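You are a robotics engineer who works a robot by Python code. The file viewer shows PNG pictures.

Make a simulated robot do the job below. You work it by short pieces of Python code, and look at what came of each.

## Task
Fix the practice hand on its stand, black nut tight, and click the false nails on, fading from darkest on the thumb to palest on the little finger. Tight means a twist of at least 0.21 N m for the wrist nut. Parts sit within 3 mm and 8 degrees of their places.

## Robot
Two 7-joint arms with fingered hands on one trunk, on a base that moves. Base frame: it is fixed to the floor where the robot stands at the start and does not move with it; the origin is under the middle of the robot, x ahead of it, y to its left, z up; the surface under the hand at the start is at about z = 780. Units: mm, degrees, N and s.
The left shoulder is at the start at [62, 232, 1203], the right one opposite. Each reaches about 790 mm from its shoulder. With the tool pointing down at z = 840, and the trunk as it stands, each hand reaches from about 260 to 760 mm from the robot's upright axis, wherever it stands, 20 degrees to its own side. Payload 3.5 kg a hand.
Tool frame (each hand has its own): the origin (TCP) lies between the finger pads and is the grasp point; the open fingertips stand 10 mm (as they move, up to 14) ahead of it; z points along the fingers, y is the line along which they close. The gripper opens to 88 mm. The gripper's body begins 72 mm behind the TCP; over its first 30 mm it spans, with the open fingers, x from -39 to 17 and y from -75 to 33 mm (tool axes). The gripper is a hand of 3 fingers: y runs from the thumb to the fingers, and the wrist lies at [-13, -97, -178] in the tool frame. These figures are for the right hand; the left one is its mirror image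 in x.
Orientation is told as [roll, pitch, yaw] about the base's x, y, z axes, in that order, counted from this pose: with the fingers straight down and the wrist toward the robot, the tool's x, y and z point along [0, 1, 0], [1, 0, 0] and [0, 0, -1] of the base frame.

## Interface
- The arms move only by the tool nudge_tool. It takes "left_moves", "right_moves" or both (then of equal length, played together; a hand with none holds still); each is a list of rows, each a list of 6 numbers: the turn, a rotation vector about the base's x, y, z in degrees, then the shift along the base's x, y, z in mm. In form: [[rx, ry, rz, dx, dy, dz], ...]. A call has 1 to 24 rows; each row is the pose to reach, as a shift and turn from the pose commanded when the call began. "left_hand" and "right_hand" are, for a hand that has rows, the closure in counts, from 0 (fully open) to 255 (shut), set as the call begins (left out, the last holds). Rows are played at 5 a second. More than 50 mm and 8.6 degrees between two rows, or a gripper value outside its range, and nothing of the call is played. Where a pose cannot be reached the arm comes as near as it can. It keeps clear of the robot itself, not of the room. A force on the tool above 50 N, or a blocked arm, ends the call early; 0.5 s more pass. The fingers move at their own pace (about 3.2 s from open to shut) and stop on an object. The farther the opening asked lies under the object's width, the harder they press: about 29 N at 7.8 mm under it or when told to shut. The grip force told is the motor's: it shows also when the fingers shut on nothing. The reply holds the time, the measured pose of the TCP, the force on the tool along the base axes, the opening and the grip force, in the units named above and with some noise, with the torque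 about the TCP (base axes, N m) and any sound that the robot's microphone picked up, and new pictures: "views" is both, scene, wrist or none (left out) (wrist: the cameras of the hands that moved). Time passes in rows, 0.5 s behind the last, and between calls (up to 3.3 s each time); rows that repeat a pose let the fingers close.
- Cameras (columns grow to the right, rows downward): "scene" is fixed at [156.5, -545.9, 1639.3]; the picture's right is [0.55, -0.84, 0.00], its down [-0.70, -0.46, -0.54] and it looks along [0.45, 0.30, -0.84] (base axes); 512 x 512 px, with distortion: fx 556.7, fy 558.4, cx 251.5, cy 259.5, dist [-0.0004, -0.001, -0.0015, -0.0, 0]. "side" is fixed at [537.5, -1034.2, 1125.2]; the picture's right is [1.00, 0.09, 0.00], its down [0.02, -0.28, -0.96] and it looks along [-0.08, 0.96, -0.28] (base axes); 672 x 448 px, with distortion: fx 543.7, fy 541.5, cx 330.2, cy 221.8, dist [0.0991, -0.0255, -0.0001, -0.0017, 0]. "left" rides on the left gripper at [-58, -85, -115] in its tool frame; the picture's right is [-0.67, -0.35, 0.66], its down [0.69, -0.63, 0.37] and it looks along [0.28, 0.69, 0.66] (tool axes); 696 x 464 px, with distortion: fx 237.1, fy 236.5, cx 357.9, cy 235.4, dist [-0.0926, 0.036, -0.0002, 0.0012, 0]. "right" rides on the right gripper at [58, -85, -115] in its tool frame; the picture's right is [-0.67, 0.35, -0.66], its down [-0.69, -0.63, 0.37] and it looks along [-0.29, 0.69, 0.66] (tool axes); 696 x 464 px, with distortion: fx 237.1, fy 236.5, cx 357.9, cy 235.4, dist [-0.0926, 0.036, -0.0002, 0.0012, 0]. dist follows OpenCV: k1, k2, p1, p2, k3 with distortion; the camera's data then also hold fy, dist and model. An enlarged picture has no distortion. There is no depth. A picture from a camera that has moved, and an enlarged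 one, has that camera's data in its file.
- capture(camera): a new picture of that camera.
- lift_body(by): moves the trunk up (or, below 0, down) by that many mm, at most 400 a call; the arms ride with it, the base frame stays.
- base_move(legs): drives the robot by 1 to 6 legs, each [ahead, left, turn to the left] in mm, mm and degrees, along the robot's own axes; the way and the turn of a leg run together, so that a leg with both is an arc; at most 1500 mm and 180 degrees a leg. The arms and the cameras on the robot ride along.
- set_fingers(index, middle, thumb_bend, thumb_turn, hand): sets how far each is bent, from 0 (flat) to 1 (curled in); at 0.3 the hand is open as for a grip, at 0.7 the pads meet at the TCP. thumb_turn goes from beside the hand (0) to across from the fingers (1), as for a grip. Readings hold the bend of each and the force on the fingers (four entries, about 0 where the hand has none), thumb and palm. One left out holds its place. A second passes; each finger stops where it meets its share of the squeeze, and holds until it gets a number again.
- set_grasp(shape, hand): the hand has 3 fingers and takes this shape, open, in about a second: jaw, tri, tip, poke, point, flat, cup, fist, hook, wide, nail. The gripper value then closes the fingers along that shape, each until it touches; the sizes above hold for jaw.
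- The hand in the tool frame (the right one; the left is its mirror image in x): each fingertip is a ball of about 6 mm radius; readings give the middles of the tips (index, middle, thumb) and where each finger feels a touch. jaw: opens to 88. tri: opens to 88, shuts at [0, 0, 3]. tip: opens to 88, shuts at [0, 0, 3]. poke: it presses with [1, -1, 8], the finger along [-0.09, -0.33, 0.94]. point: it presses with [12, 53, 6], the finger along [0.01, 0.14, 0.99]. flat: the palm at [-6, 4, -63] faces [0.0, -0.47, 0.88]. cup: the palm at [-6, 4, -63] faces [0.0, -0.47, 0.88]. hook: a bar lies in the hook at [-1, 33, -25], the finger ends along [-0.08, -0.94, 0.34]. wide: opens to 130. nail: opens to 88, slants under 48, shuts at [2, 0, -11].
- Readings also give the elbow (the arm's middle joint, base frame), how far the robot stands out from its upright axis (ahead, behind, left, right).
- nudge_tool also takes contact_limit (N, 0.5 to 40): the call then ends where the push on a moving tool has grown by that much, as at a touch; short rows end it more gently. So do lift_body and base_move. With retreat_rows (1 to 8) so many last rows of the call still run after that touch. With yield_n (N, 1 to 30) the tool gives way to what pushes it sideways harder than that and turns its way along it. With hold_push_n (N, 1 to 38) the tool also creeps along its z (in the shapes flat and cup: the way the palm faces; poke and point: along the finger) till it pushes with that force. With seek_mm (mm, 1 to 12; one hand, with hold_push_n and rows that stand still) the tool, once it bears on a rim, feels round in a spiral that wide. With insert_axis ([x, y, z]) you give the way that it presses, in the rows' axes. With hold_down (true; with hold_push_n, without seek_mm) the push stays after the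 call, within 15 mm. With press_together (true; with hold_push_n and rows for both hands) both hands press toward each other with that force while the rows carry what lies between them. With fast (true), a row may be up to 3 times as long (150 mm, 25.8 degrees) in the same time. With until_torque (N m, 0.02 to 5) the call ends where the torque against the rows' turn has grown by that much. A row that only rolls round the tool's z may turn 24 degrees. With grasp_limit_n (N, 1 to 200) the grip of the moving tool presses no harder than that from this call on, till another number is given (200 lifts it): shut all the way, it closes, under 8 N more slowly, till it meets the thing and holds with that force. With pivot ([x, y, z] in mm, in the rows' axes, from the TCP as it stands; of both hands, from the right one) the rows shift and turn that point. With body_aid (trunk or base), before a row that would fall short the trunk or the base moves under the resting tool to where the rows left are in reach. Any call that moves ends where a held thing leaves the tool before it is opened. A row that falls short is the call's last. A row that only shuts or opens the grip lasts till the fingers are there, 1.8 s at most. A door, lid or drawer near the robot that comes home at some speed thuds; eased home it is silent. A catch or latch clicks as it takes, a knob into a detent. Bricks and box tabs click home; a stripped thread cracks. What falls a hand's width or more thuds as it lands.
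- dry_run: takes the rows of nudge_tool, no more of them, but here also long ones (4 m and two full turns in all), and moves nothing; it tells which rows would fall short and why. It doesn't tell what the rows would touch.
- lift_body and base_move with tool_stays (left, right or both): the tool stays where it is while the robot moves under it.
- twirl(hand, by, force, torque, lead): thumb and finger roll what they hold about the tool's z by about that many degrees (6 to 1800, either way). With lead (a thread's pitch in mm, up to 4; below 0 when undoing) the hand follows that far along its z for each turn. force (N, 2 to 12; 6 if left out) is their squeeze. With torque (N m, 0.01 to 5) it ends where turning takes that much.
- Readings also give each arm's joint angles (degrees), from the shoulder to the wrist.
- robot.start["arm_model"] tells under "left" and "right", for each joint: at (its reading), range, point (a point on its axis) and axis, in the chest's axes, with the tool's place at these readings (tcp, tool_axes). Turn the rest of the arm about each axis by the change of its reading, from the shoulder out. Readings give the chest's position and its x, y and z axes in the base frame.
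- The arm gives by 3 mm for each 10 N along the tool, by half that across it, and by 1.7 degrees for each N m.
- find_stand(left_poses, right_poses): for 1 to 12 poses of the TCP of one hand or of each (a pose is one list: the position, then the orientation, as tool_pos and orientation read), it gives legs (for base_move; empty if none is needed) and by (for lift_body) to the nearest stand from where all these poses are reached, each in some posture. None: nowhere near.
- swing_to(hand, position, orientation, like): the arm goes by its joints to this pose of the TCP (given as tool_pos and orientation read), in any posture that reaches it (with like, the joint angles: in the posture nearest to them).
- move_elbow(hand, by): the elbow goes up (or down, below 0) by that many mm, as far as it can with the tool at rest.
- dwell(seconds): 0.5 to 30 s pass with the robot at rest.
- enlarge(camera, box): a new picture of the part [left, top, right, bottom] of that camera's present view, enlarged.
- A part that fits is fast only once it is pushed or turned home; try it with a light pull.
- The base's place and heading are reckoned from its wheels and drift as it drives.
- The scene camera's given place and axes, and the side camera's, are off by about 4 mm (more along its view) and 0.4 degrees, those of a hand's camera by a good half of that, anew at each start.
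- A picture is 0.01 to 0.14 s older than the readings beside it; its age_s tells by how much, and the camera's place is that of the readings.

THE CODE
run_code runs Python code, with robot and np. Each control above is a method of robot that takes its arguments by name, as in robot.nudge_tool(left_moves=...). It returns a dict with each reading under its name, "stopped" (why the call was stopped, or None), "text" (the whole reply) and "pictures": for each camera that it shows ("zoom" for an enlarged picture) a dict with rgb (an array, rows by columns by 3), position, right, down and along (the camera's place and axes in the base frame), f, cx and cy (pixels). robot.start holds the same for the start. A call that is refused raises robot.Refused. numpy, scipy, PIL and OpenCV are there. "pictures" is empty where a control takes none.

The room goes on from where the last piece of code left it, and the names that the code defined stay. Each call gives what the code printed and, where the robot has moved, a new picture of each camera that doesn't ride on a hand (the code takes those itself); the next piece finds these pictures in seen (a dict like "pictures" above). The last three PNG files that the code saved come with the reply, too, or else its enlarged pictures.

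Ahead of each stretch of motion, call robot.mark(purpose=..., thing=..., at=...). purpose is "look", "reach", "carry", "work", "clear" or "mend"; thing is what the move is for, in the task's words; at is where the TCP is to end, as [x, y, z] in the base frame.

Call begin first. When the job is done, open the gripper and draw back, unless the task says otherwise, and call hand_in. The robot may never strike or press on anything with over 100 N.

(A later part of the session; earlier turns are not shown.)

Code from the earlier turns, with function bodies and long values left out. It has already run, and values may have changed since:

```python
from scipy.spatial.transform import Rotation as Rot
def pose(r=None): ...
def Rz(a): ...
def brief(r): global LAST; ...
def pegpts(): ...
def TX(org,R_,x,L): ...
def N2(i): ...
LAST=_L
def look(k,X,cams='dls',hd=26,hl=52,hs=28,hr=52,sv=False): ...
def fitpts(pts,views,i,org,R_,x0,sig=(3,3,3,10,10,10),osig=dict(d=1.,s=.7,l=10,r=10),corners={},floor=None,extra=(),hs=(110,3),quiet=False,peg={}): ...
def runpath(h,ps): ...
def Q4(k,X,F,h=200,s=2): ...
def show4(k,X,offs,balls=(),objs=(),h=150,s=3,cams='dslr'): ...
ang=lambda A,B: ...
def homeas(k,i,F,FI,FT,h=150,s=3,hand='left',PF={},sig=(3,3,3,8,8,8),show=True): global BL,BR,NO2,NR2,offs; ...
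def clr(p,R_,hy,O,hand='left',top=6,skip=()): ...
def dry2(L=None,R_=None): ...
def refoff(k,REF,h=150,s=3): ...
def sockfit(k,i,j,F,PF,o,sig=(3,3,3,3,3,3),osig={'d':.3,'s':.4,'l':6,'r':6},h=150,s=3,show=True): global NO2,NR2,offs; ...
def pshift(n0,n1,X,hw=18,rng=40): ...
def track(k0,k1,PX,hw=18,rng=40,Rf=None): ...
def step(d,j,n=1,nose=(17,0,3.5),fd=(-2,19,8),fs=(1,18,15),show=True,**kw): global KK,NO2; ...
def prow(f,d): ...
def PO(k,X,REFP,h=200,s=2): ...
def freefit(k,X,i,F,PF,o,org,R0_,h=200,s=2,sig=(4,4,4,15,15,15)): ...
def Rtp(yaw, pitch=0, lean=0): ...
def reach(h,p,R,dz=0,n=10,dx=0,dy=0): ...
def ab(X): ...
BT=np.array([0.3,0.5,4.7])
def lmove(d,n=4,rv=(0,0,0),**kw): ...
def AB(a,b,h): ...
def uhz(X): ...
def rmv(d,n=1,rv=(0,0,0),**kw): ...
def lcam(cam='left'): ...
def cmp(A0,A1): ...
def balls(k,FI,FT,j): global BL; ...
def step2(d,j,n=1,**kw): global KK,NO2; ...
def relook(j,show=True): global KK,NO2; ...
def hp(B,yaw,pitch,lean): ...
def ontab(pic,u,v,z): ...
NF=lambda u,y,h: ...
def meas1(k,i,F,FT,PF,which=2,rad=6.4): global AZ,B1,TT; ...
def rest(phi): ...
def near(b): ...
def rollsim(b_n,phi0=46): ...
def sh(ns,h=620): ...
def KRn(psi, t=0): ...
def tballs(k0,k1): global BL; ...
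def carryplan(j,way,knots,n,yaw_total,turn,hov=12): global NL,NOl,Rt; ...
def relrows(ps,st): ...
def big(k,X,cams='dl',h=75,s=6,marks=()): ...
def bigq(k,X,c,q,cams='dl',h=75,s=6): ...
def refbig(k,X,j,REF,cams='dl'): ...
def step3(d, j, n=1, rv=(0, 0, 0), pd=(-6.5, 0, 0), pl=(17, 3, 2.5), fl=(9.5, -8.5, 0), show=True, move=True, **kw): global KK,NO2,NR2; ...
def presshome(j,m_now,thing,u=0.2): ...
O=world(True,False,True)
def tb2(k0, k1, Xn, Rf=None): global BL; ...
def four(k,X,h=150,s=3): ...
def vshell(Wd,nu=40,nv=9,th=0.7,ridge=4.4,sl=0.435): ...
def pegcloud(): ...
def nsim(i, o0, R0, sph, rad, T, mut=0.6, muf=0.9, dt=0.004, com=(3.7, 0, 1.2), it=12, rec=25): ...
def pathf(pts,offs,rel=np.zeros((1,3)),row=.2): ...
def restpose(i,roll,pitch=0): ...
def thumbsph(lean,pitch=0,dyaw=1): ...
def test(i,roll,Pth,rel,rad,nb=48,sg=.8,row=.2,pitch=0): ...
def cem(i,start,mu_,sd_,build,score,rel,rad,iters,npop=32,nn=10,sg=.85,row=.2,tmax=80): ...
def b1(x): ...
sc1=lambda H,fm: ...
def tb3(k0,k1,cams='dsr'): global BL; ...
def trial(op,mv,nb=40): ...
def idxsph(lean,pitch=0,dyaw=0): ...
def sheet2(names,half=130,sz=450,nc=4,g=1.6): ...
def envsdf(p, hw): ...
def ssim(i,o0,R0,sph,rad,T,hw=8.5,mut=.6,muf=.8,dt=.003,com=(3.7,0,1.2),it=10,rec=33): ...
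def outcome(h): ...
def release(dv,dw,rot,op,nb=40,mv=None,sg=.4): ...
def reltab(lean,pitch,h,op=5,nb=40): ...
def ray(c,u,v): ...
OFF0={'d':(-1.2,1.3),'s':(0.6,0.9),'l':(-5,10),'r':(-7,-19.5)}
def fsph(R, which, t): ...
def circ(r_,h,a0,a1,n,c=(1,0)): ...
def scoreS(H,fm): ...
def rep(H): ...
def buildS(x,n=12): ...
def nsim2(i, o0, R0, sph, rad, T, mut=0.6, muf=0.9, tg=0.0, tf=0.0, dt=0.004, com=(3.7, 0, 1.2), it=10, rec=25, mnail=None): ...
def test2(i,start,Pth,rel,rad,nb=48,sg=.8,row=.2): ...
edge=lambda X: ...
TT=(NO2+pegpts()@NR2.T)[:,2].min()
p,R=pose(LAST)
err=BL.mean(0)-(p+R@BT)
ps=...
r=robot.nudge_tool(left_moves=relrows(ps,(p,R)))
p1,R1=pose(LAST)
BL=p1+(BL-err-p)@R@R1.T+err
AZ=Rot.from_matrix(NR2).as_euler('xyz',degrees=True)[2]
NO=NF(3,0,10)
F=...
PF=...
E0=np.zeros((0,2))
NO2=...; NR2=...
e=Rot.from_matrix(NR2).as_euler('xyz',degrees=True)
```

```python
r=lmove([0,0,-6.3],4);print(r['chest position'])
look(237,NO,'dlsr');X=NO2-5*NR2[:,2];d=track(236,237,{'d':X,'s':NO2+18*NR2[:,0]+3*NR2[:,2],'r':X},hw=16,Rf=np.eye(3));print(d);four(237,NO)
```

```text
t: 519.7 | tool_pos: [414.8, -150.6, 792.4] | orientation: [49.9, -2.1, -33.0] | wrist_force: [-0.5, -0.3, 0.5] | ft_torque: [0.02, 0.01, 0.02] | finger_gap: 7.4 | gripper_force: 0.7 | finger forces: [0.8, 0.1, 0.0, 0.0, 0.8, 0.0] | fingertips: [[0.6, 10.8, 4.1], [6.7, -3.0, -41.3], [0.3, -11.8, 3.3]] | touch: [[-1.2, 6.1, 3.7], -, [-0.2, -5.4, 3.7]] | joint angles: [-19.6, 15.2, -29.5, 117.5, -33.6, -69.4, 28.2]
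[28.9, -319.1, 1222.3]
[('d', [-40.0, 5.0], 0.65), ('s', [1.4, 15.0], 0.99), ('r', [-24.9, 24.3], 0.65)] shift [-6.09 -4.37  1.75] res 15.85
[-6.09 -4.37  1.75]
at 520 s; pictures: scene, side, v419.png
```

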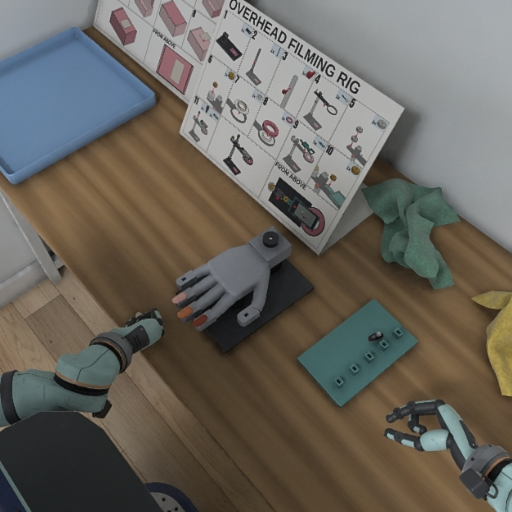

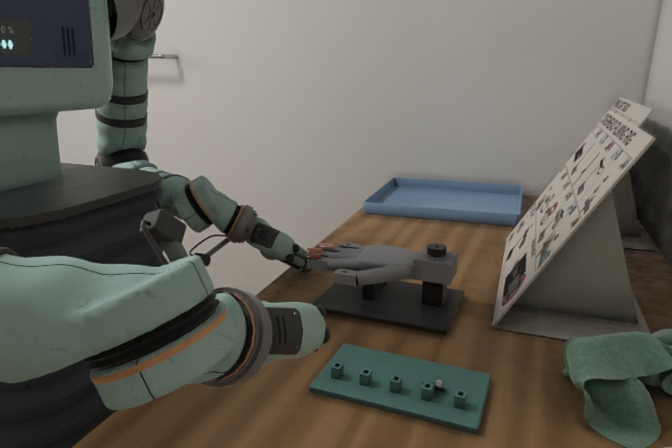

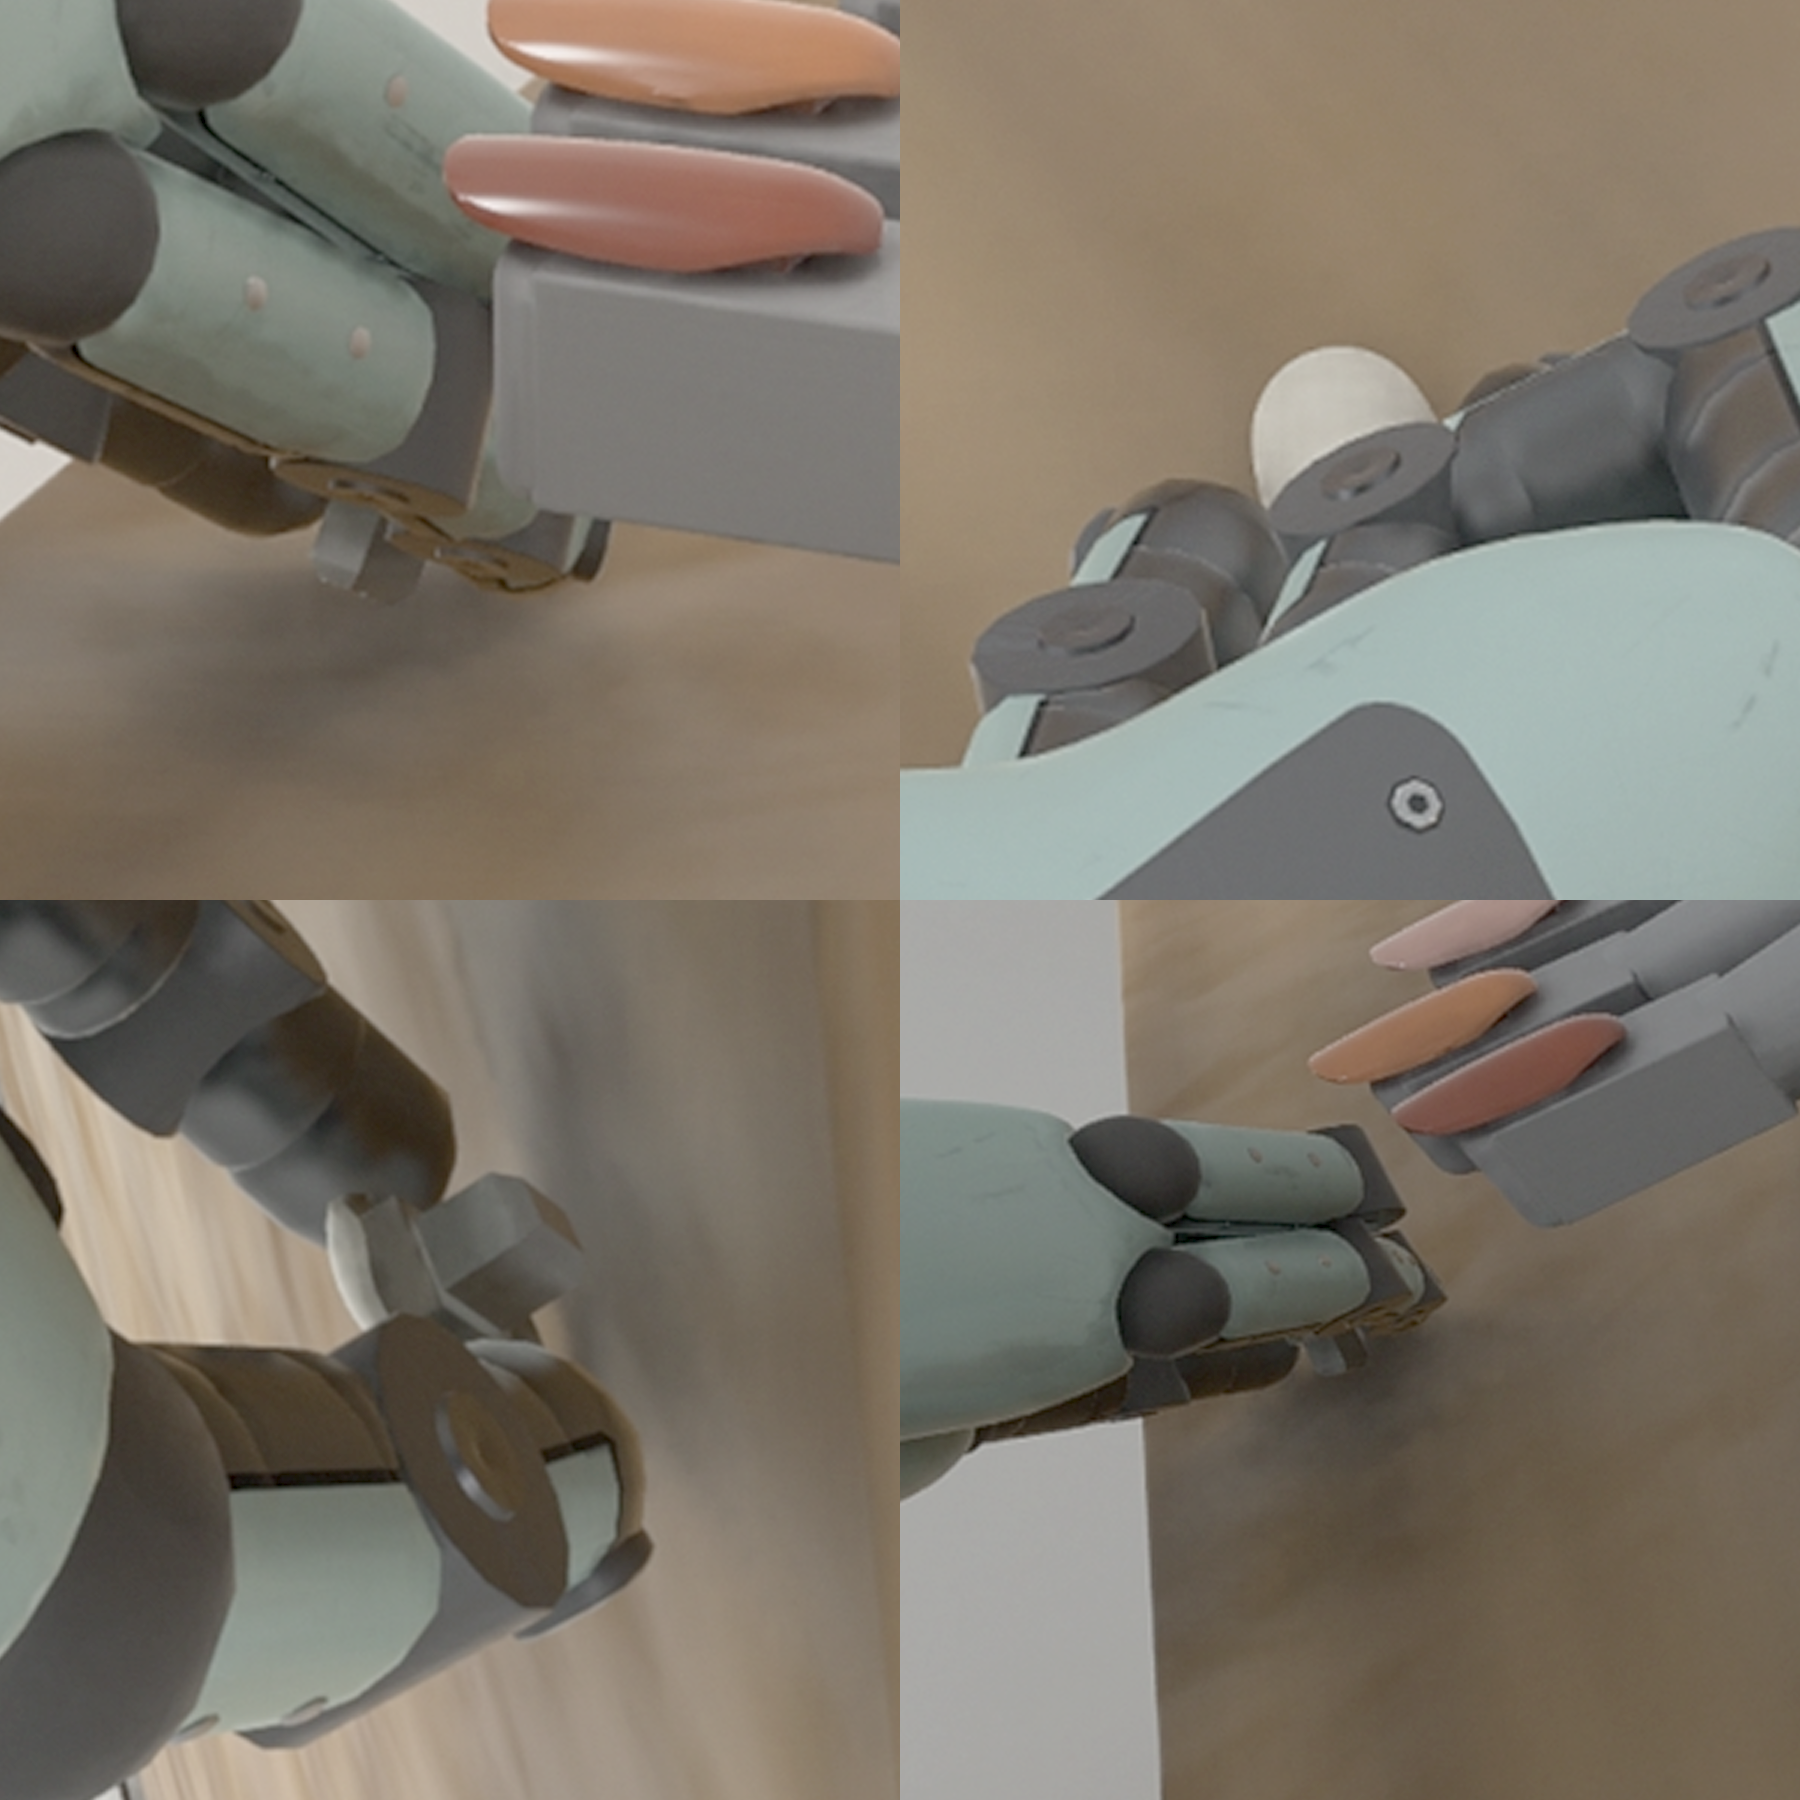

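```python
NO2=NO2+[-.3,0,-5.85]
r=lmove([0,0,-1.6],2);print(r['chest position'])
look(238,NO,'dlsr');X=NO2-3*NR2[:,2];d=track(237,238,{'d':X,'s':NO2+18*NR2[:,0]+3*NR2[:,2]},hw=22,Rf=np.eye(3));NO2=NO2+d;print(NO2);big(238,NO2,'dl',90,5)
```

```text
t: 520.8 | tool_pos: [414.3, -150.7, 790.1] | orientation: [49.9, -2.1, -33.0] | wrist_force: [0.7, 1.1, 0.5] | ft_torque: [0.02, -0.01, 0.03] | finger_gap: 7.4 | gripper_force: 0.4 | finger forces: [0.7, 0.0, 0.0, 0.1, 0.8, 0.0] | fingertips: [[0.6, 10.8, 4.1], [6.7, -3.0, -41.3], [0.3, -11.8, 3.3]] | touch: [[-0.3, 4.9, 3.5], -, [0.3, -5.5, 2.4]] | joint angles: [-19.3, 15.1, -29.6, 117.0, -33.8, -69.2, 28.4]
[28.9, -319.1, 1222.3]
[('d', [4.0, 10.9], 0.84), ('s', [8.1, 1.4], 0.99)] shift [ 1.06 -0.6  -1.99] res 0.92
[ 415.85 -148.36  783.35]
at 521 s; pictures: scene, side, v420.png
```

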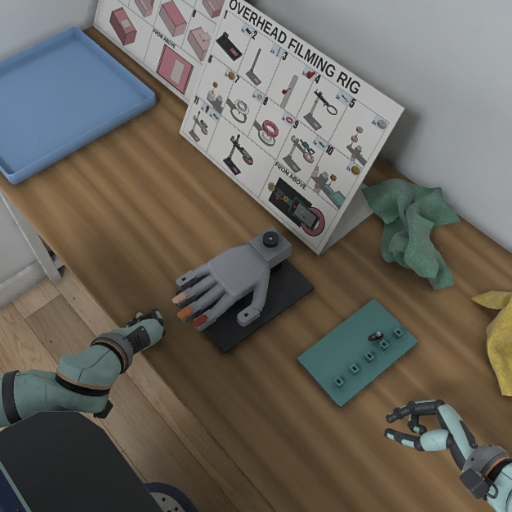

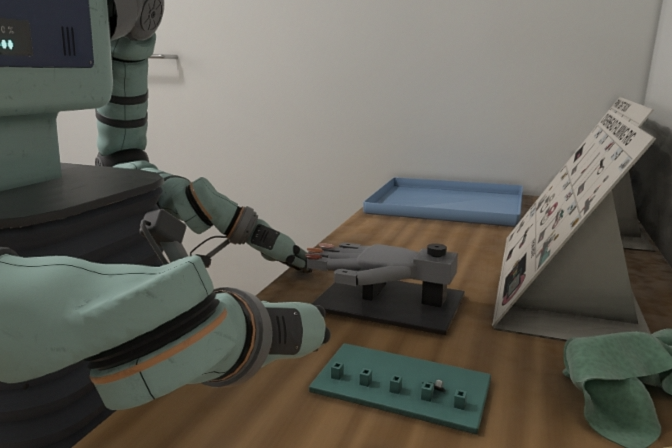

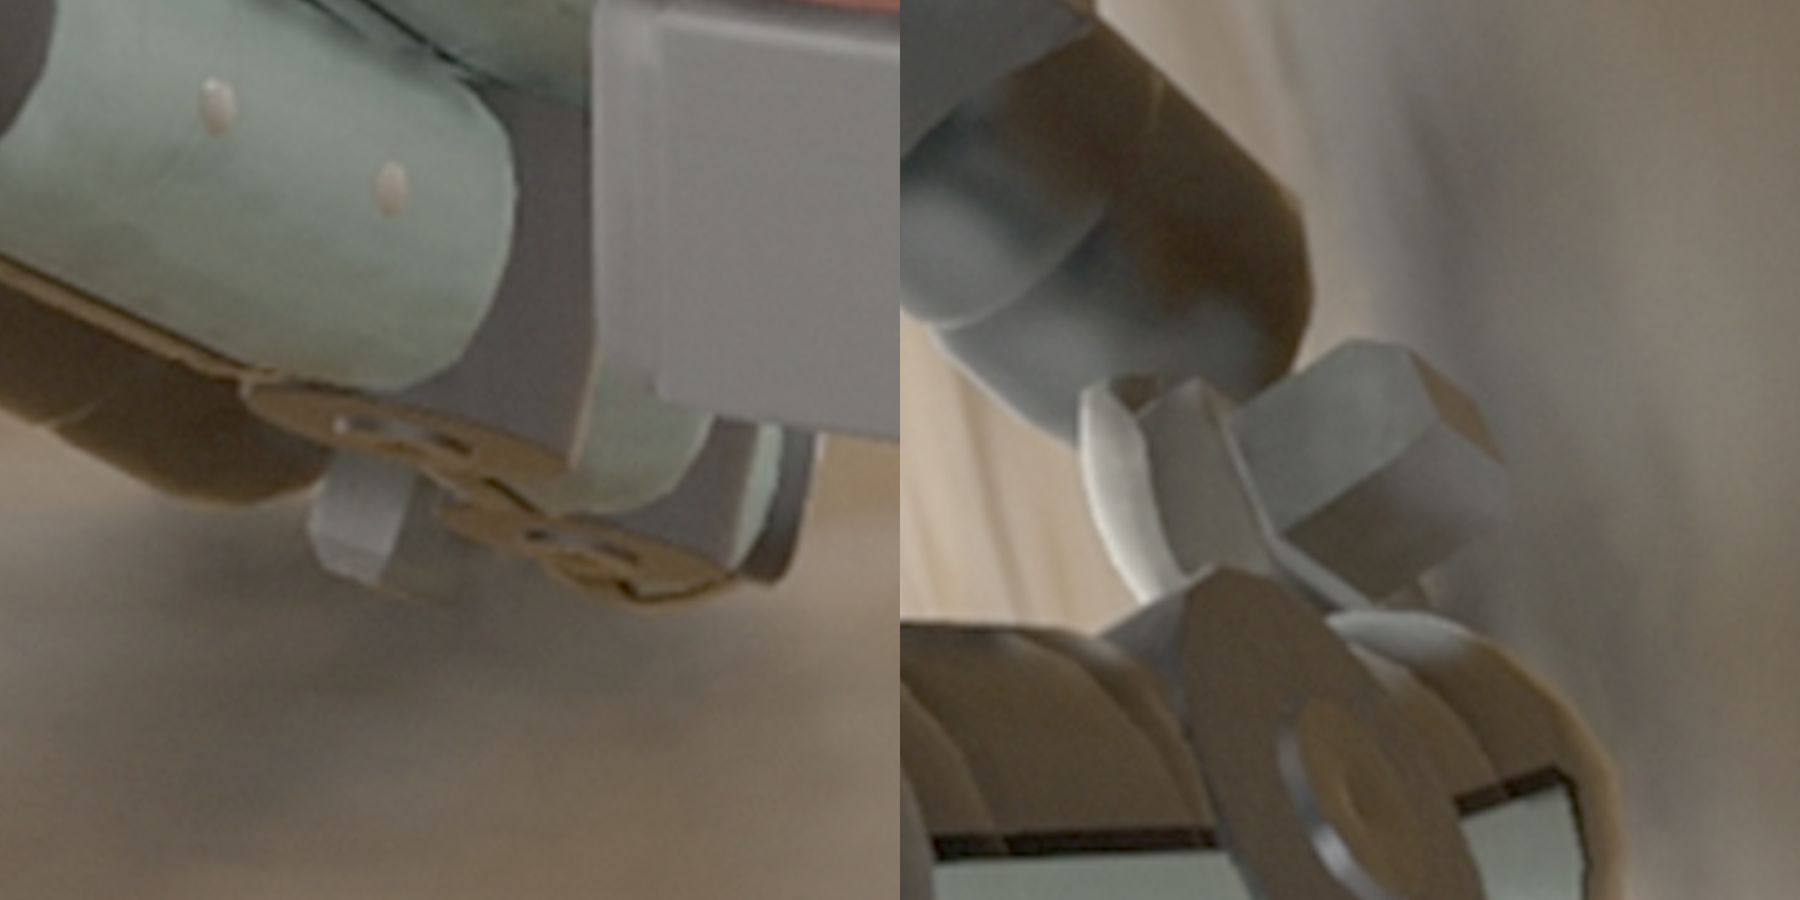

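```python
r=robot.nudge_tool(left_moves=[[0]*6],left_hand=196,grasp_limit_n=1.6);brief(r)
look(239,NO,'dlsr');four(239,NO)
```

```text
t: 522.2 | tool_pos: [414.9, -150.6, 789.9] | orientation: [49.9, -2.1, -33.0] | wrist_force: [-0.2, 0.5, -0.7] | mean force: [0.03, -0.23, 0.3] | ft_torque: [-0.03, 0.02, 0.0] | finger_gap: 16.8 | gripper_force: 0.1 | finger forces: [0.0, 0.0, 0.0, 0.0, 0.0, 0.1] | fingertips: [[0.5, 16.3, 4.1], [7.5, -3.0, -40.4], [-1.0, -16.8, 3.5]] | joint angles: [-19.4, 15.2, -29.5, 117.0, -33.9, -69.1, 28.5]
at 522 s; pictures: scene, side, v421.png
```

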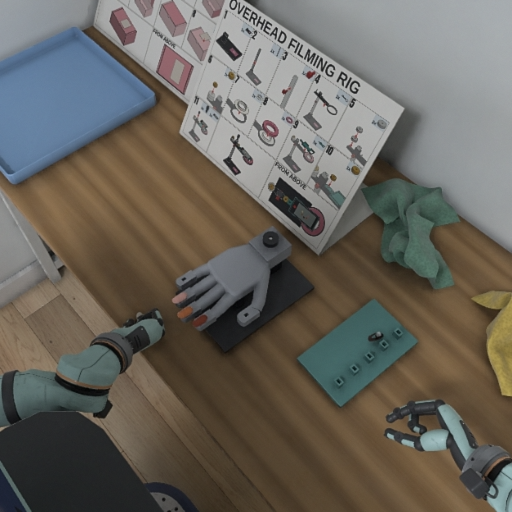

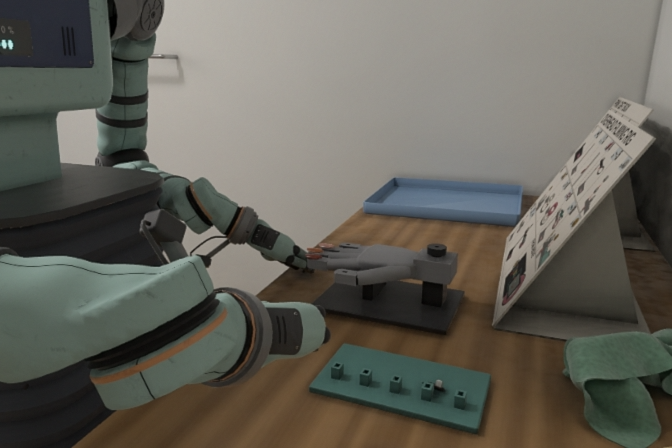

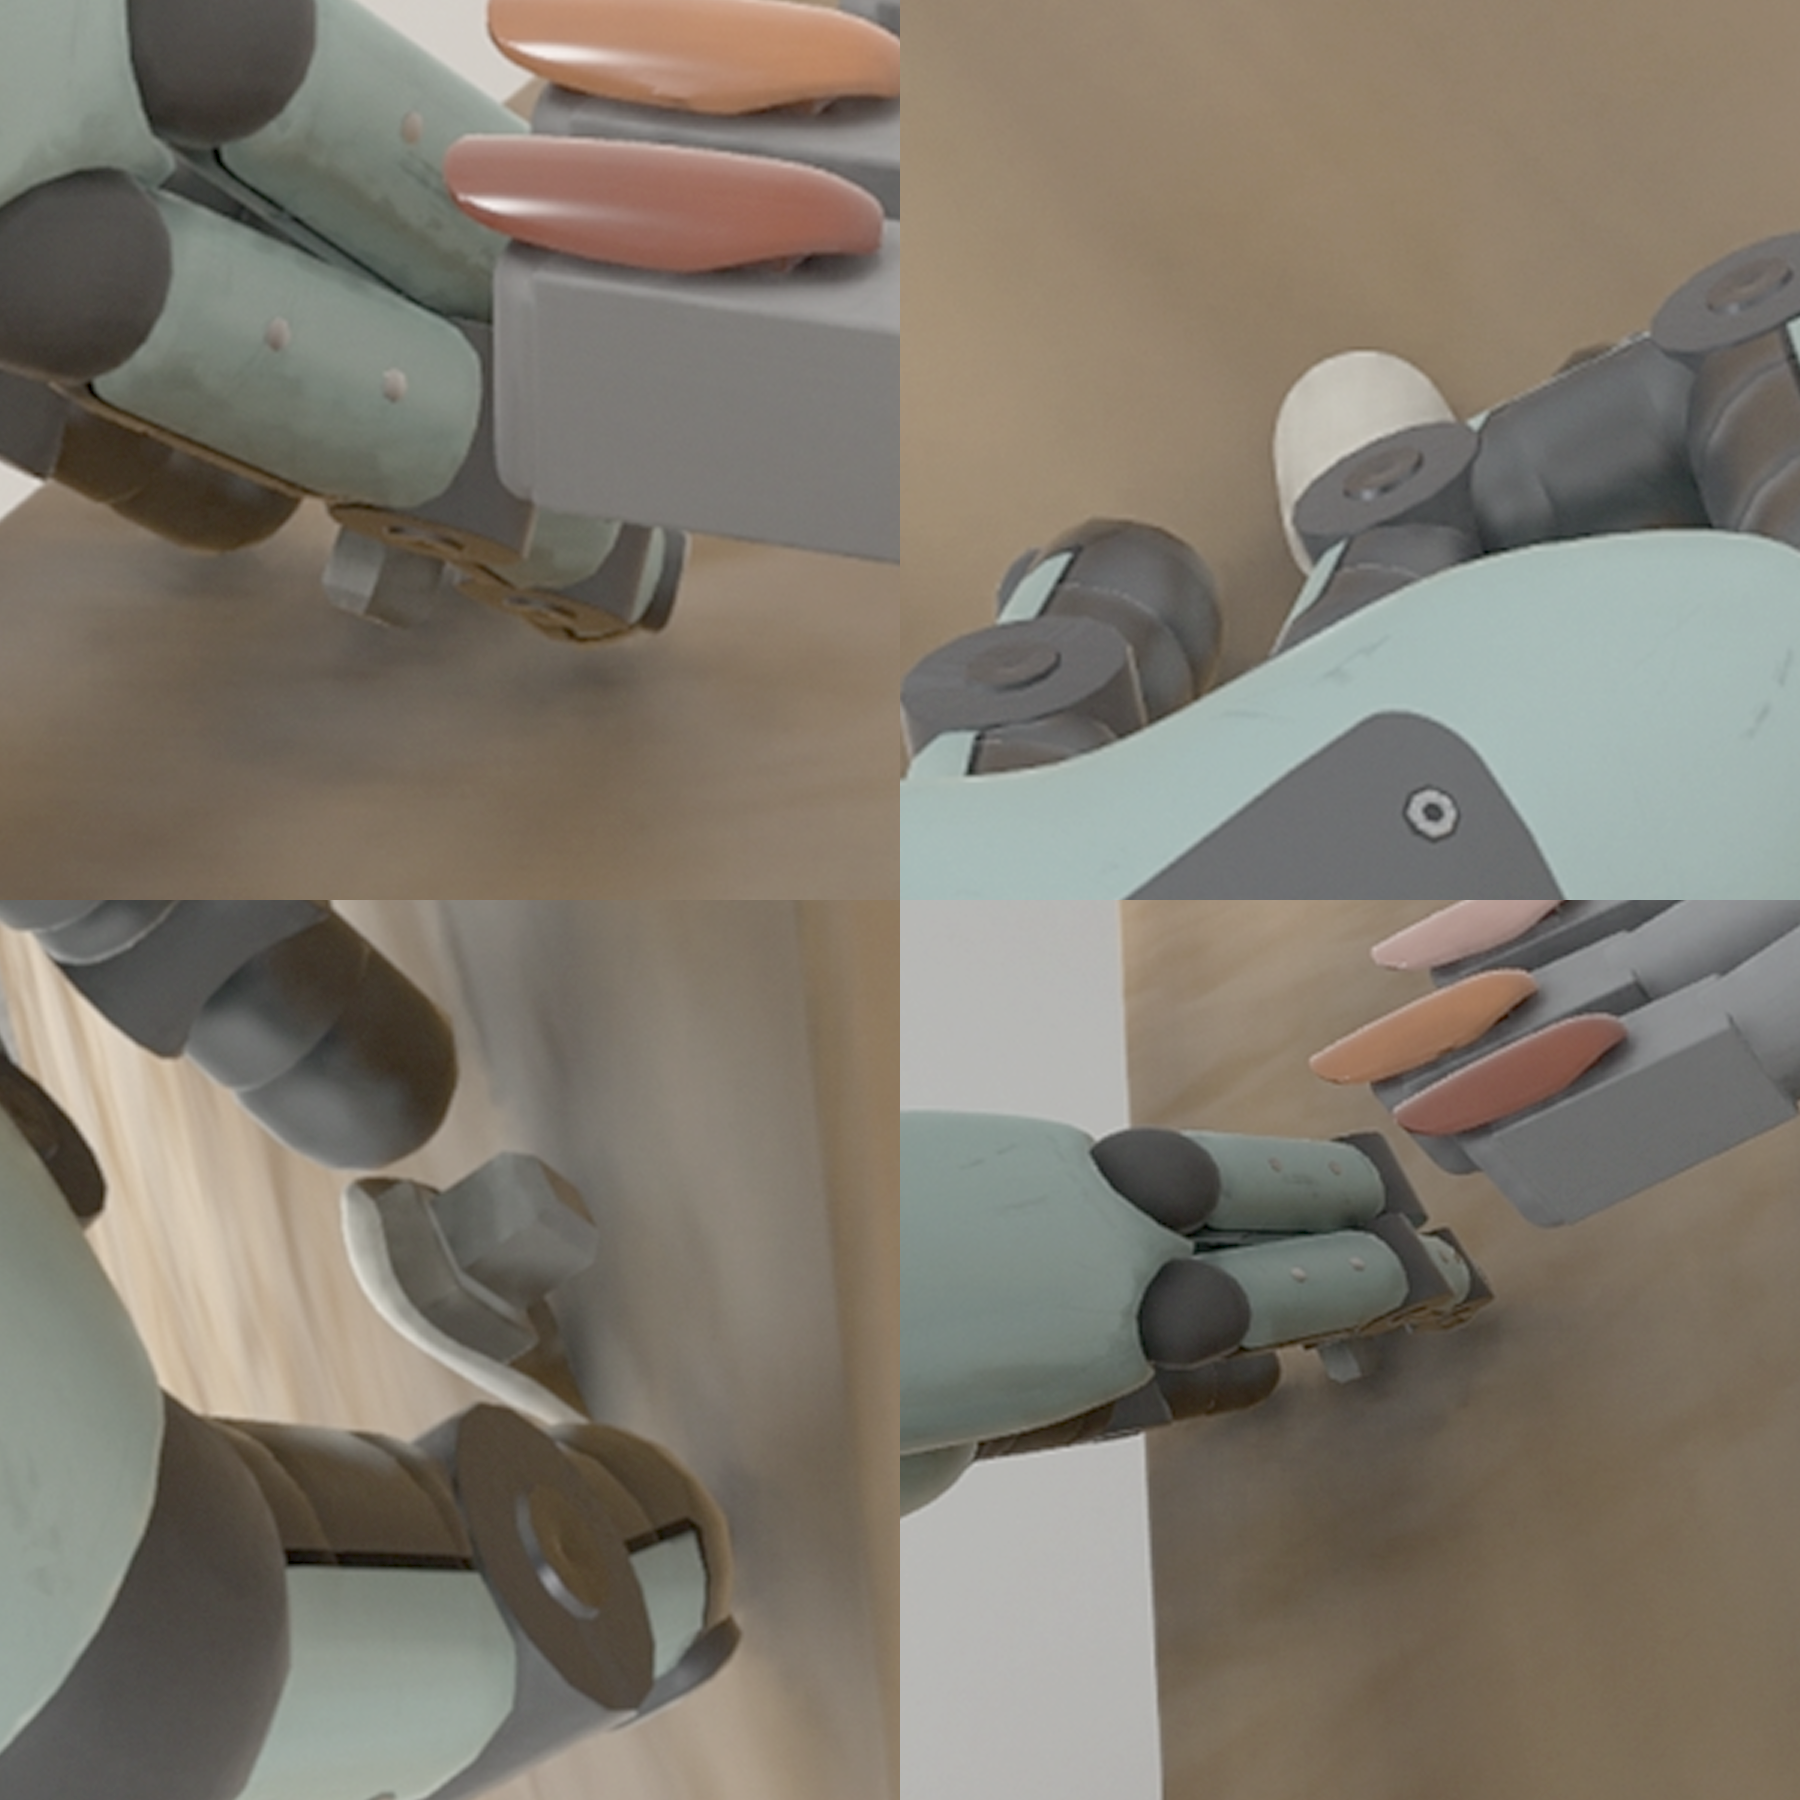

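```python
p,R=pose(LAST);m0=p+R@BT;AZ=57.;TT=777.2;Rk=Rtp(AZ+90.7-360,-2.4,-50)
st_=np.r_[0,4,7.4,[8.32]*19,7,3.6];f=np.cumsum(st_)/st_.sum();hz=np.r_[5,12,18,21,[22]*15,21,19,15.5,12,9.5]
m1=NF(1.5,-.4,8)-[-1.2,1.5,-1];rv=Rot.from_matrix(Rz(179.3)@Rk@R.T).as_rotvec();ps=[]
for a,z in zip(f,hz):
    R_=Rz(-179.3*a)@Rot.from_rotvec(rv*a).as_matrix()@R;ps.append((m0+(m1-m0)*a+[0,0,z]-R_@BT,R_))
c_=min(clr(p_,R_,17,O,top=1,skip=('table',)) for p_,R_ in ps);t_=dry2(ps);print(c_,max(ang(a[1],b[1]) for a,b in zip([(p,R)]+ps,ps)),runpath('left',ps),t_)
if c_[0][0]>15 and t_.startswith('every'):
    robot.mark(purpose='reach',thing='white false nail',at=ps[-1][0].round(1).tolist())
    r=robot.nudge_tool(left_moves=relrows(ps,(p,R)));brief(r);print(r['chest position'],r['left_elbow'])
    NO=NF(3,0,9);look(240,NO,'dlsr');four(240,NO)
```

```text
[(21.6, 'm2', 'orange')] 8.283794155809252 err 0 minmg 18 endmg 47 zw 915 q [ 53.  51. -86.  63. -91. 117. -64.] elb [ 390.   24. 1105.] wr [575. -92. 918.] every row is in reach
t: 528.2 | tool_pos: [418.8, -146.2, 799.3] | orientation: [50.0, -2.6, 148.2] | wrist_force: [-0.7, 0.2, 0.2] | ft_torque: [-0.03, -0.02, -0.04] | finger_gap: 17.2 | gripper_force: 0.1 | finger forces: [0.1, 0.0, 0.0, 0.0, 0.1, 0.0] | fingertips: [[0.5, 16.3, 4.1], [7.5, -3.0, -40.4], [-1.0, -16.8, 3.5]] | joint angles: [51.2, 52.2, -83.2, 64.7, -92.7, 117.8, -62.2]
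[29.2, -318.3, 1223.5] [387.9, 33.9, 1105.2]
at 528 s; pictures: scene, side, v422.png
```

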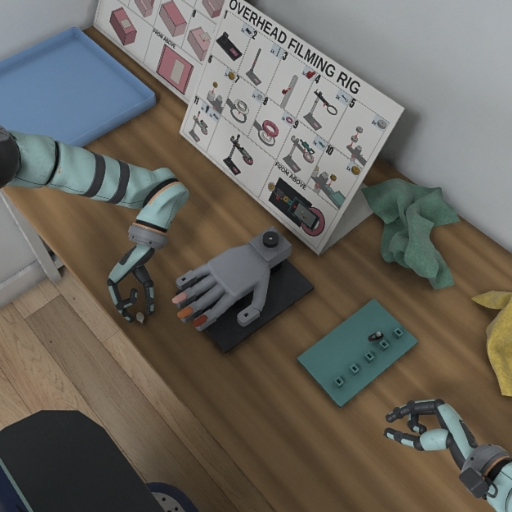

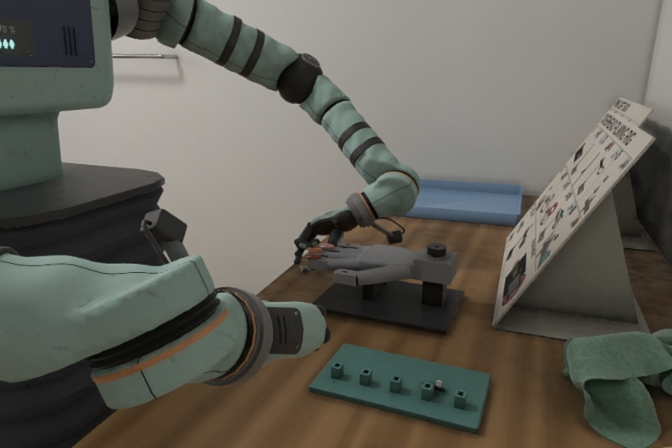

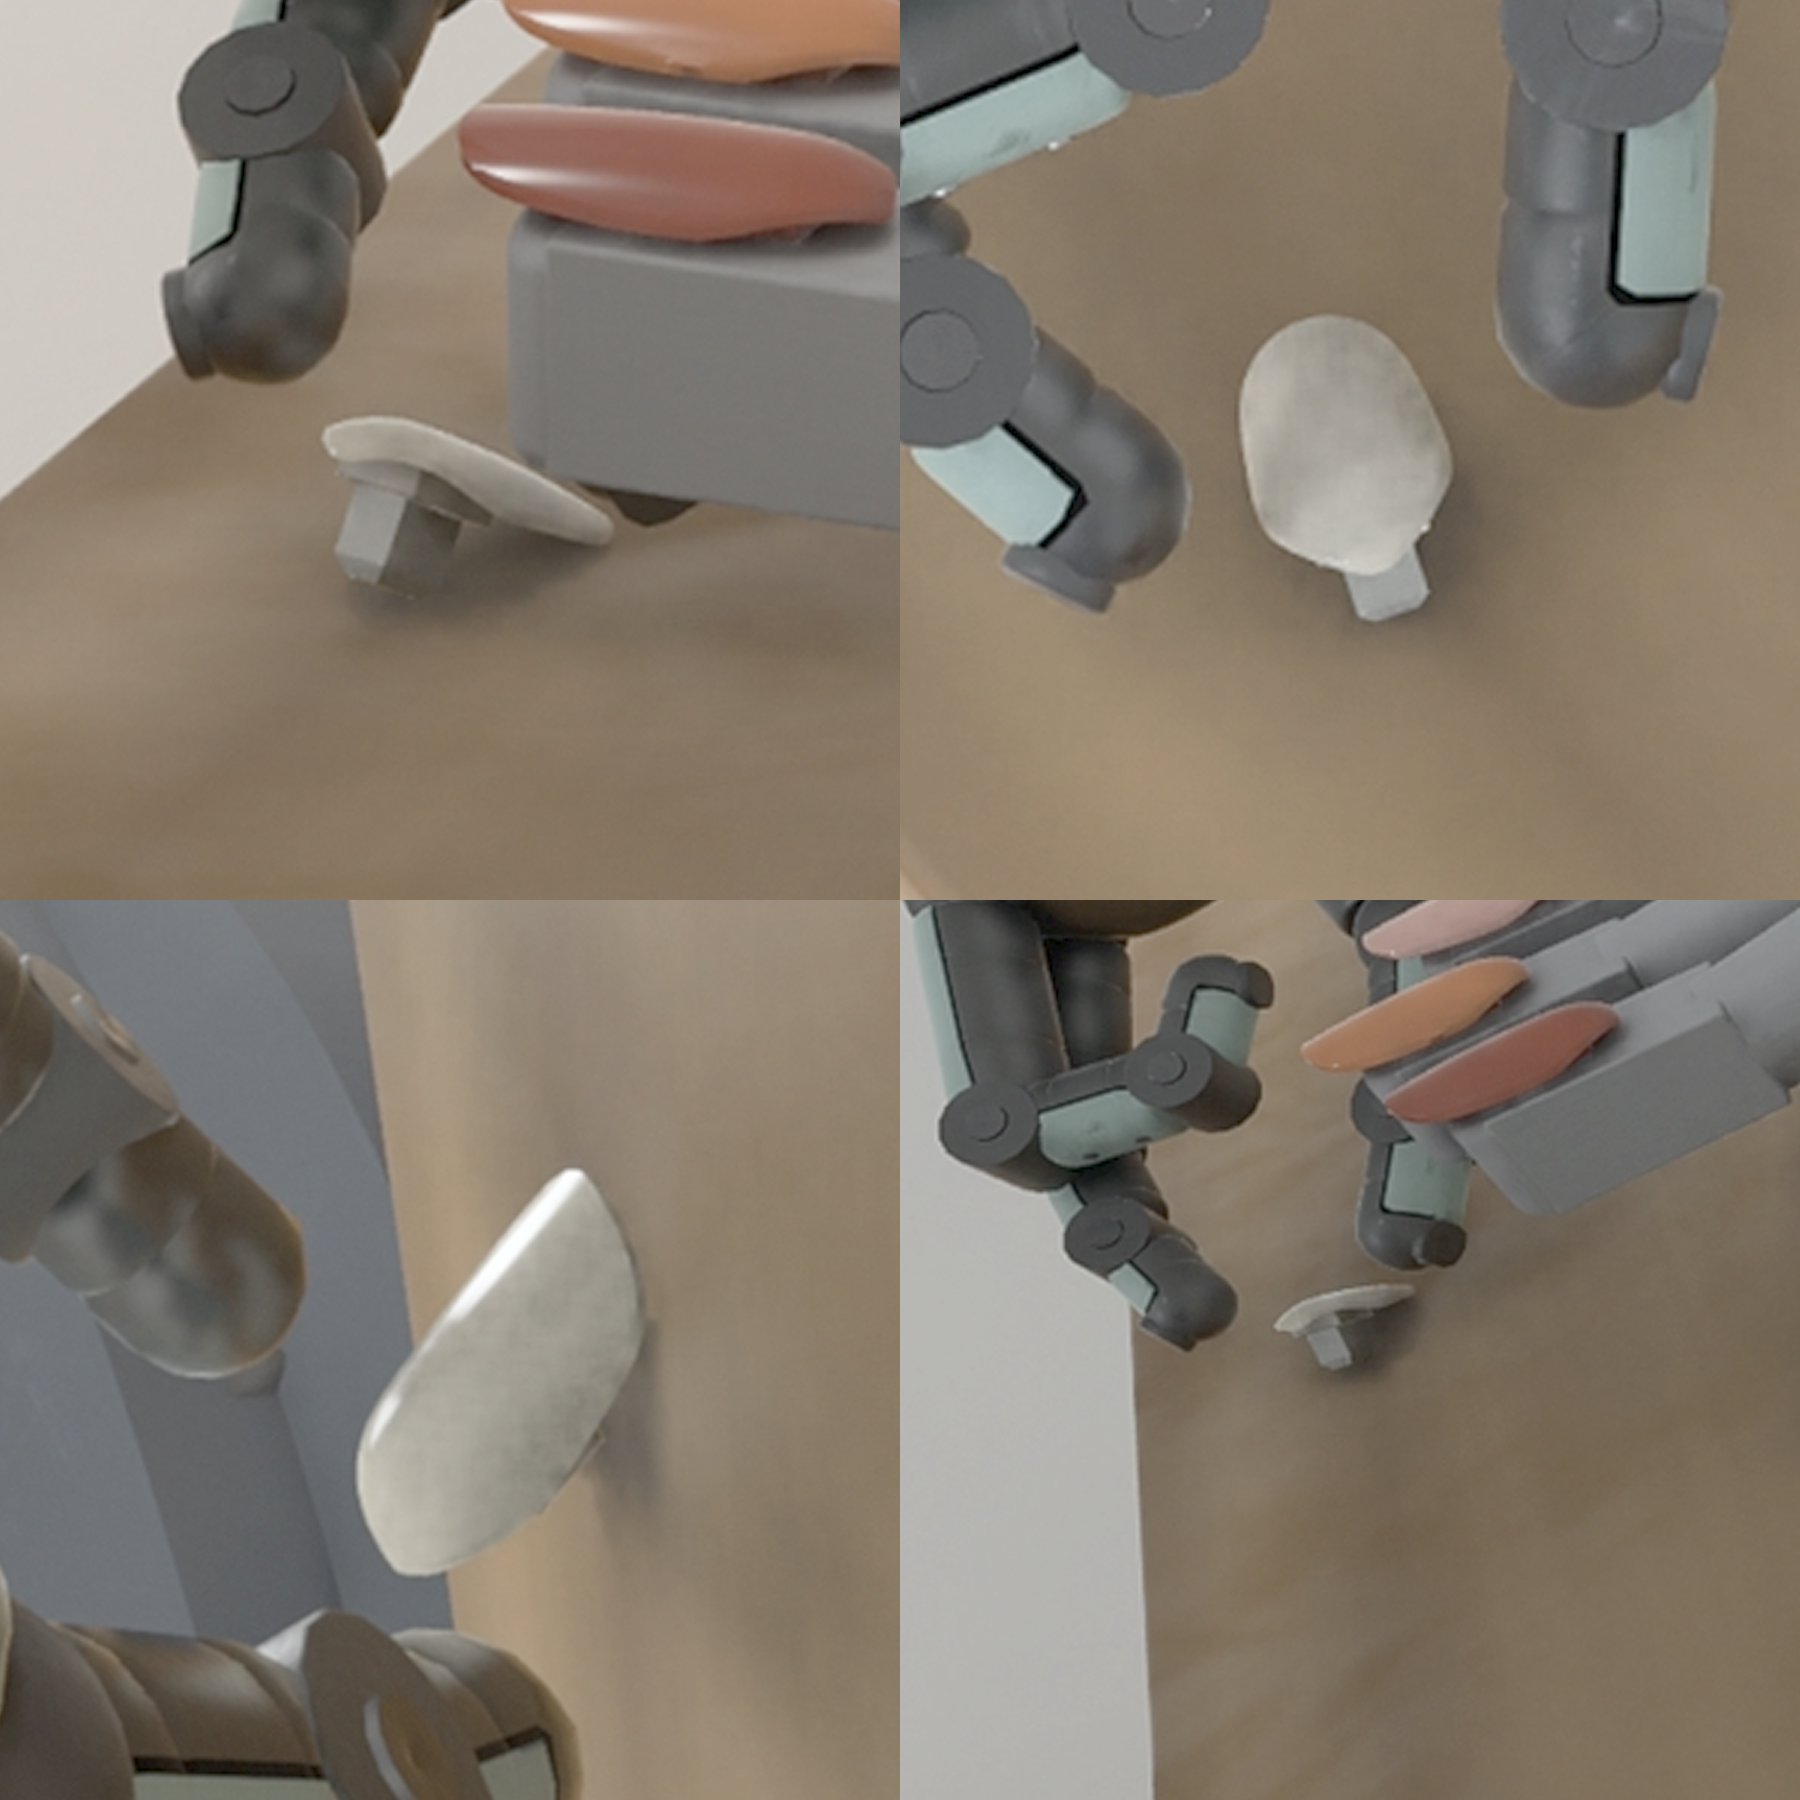

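```python
F={'d':[(323,435),(345,420),(385,416),(430,428),(500,457),(570,491),(612,525),(605,544),(570,541),(510,520),(332,458)],
's':[(1335,315),(1290,326),(1255,360),(1240,410),(1249,480),(1270,538),(1320,566),(1375,575),(1425,528),(1452,462),(1430,400),(1390,338)],
'l':[(572,1168),(530,1208),(460,1298),(390,1392),(360,1460),(367,1525),(398,1572),(450,1567),(520,1520),(600,1420),(642,1320),(620,1235)],
'r':[(1275,1327),(1300,1303),(1345,1289),(1400,1284),(1414,1293),(1385,1304)]}
PF={'d':[(350,500),(335,550),(348,576),(380,586),(413,598),(440,585),(455,540)],'s':[(1350,590),(1360,615),(1378,621),(1418,606),(1428,592),(1420,562)],'r':[(1311,1345),(1319,1363),(1332,1370),(1350,1365)]}
FI={'d':[(350,285),(343,330),(315,367),(272,383),(230,376)],'s':[(1165,430),(1187,470),(1190,510),(1172,555),(1135,580)],'l':[(298,1228),(305,1280),(290,1330),(250,1367),(200,1377),(155,1362)],'r':[(1228,1282),(1237,1305),(1228,1328),(1208,1340)]}
FT={'d':[(590,492),(610,506)],'s':[(1497,290),(1502,340),(1530,383),(1575,405),(1625,405),(1660,393)],'l':[(430,1630),(480,1639),(530,1668),(566,1712),(580,1770)],'r':[(1356,1230),(1366,1255),(1390,1269),(1415,1268)]}
homeas(240,1,F,FI,FT,PF=PF);e=Rot.from_matrix(NR2).as_euler('xyz',degrees=True);AZ=e[2];TT=(NO2+pegpts()@NR2.T)[:,2].min();print(NO2,e,TT);print((BL-NF(0,0,0))@Rz(AZ))
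```

```text
nail [-0.59  0.51  0.27 -1.3  -1.6  -2.69] peg tip [-0.43  0.37 -5.73] cost 24.1 {'d240_n': [-1.3, 1.9], 's240_n': [-0.1, 0.4], 'l240_n': [-3.3, 22.9], 'r240_n': [-7.4, -15.5]}
(np.float64(5.74), np.float64(0.35)) (np.float64(6.46), np.float64(0.38)) 
balls in nail [[ -3.85  14.51  10.06]
 [ -1.69 -18.23  10.15]] 
read [[ -7.87  13.39   8.94]
 [ -3.51 -19.46   8.31]]
balls in tool [[ -2.49  17.11   4.05]
 [ -1.7  -15.69   3.59]]
nail in left tool [-8.58  2.14 12.14] [ -0.17 -21.95  -4.9 ]
nail in right tool [158.8  115.69 400.7 ] [ 33.17 -78.69 101.16]
[ 415.23 -148.4   783.89] [-0.85 28.17 53.94] 777.4512063235684
[[  1.26  14.66  16.93]
 [  3.43 -18.08  16.42]]
at 528 s; pictures: v423.png
```

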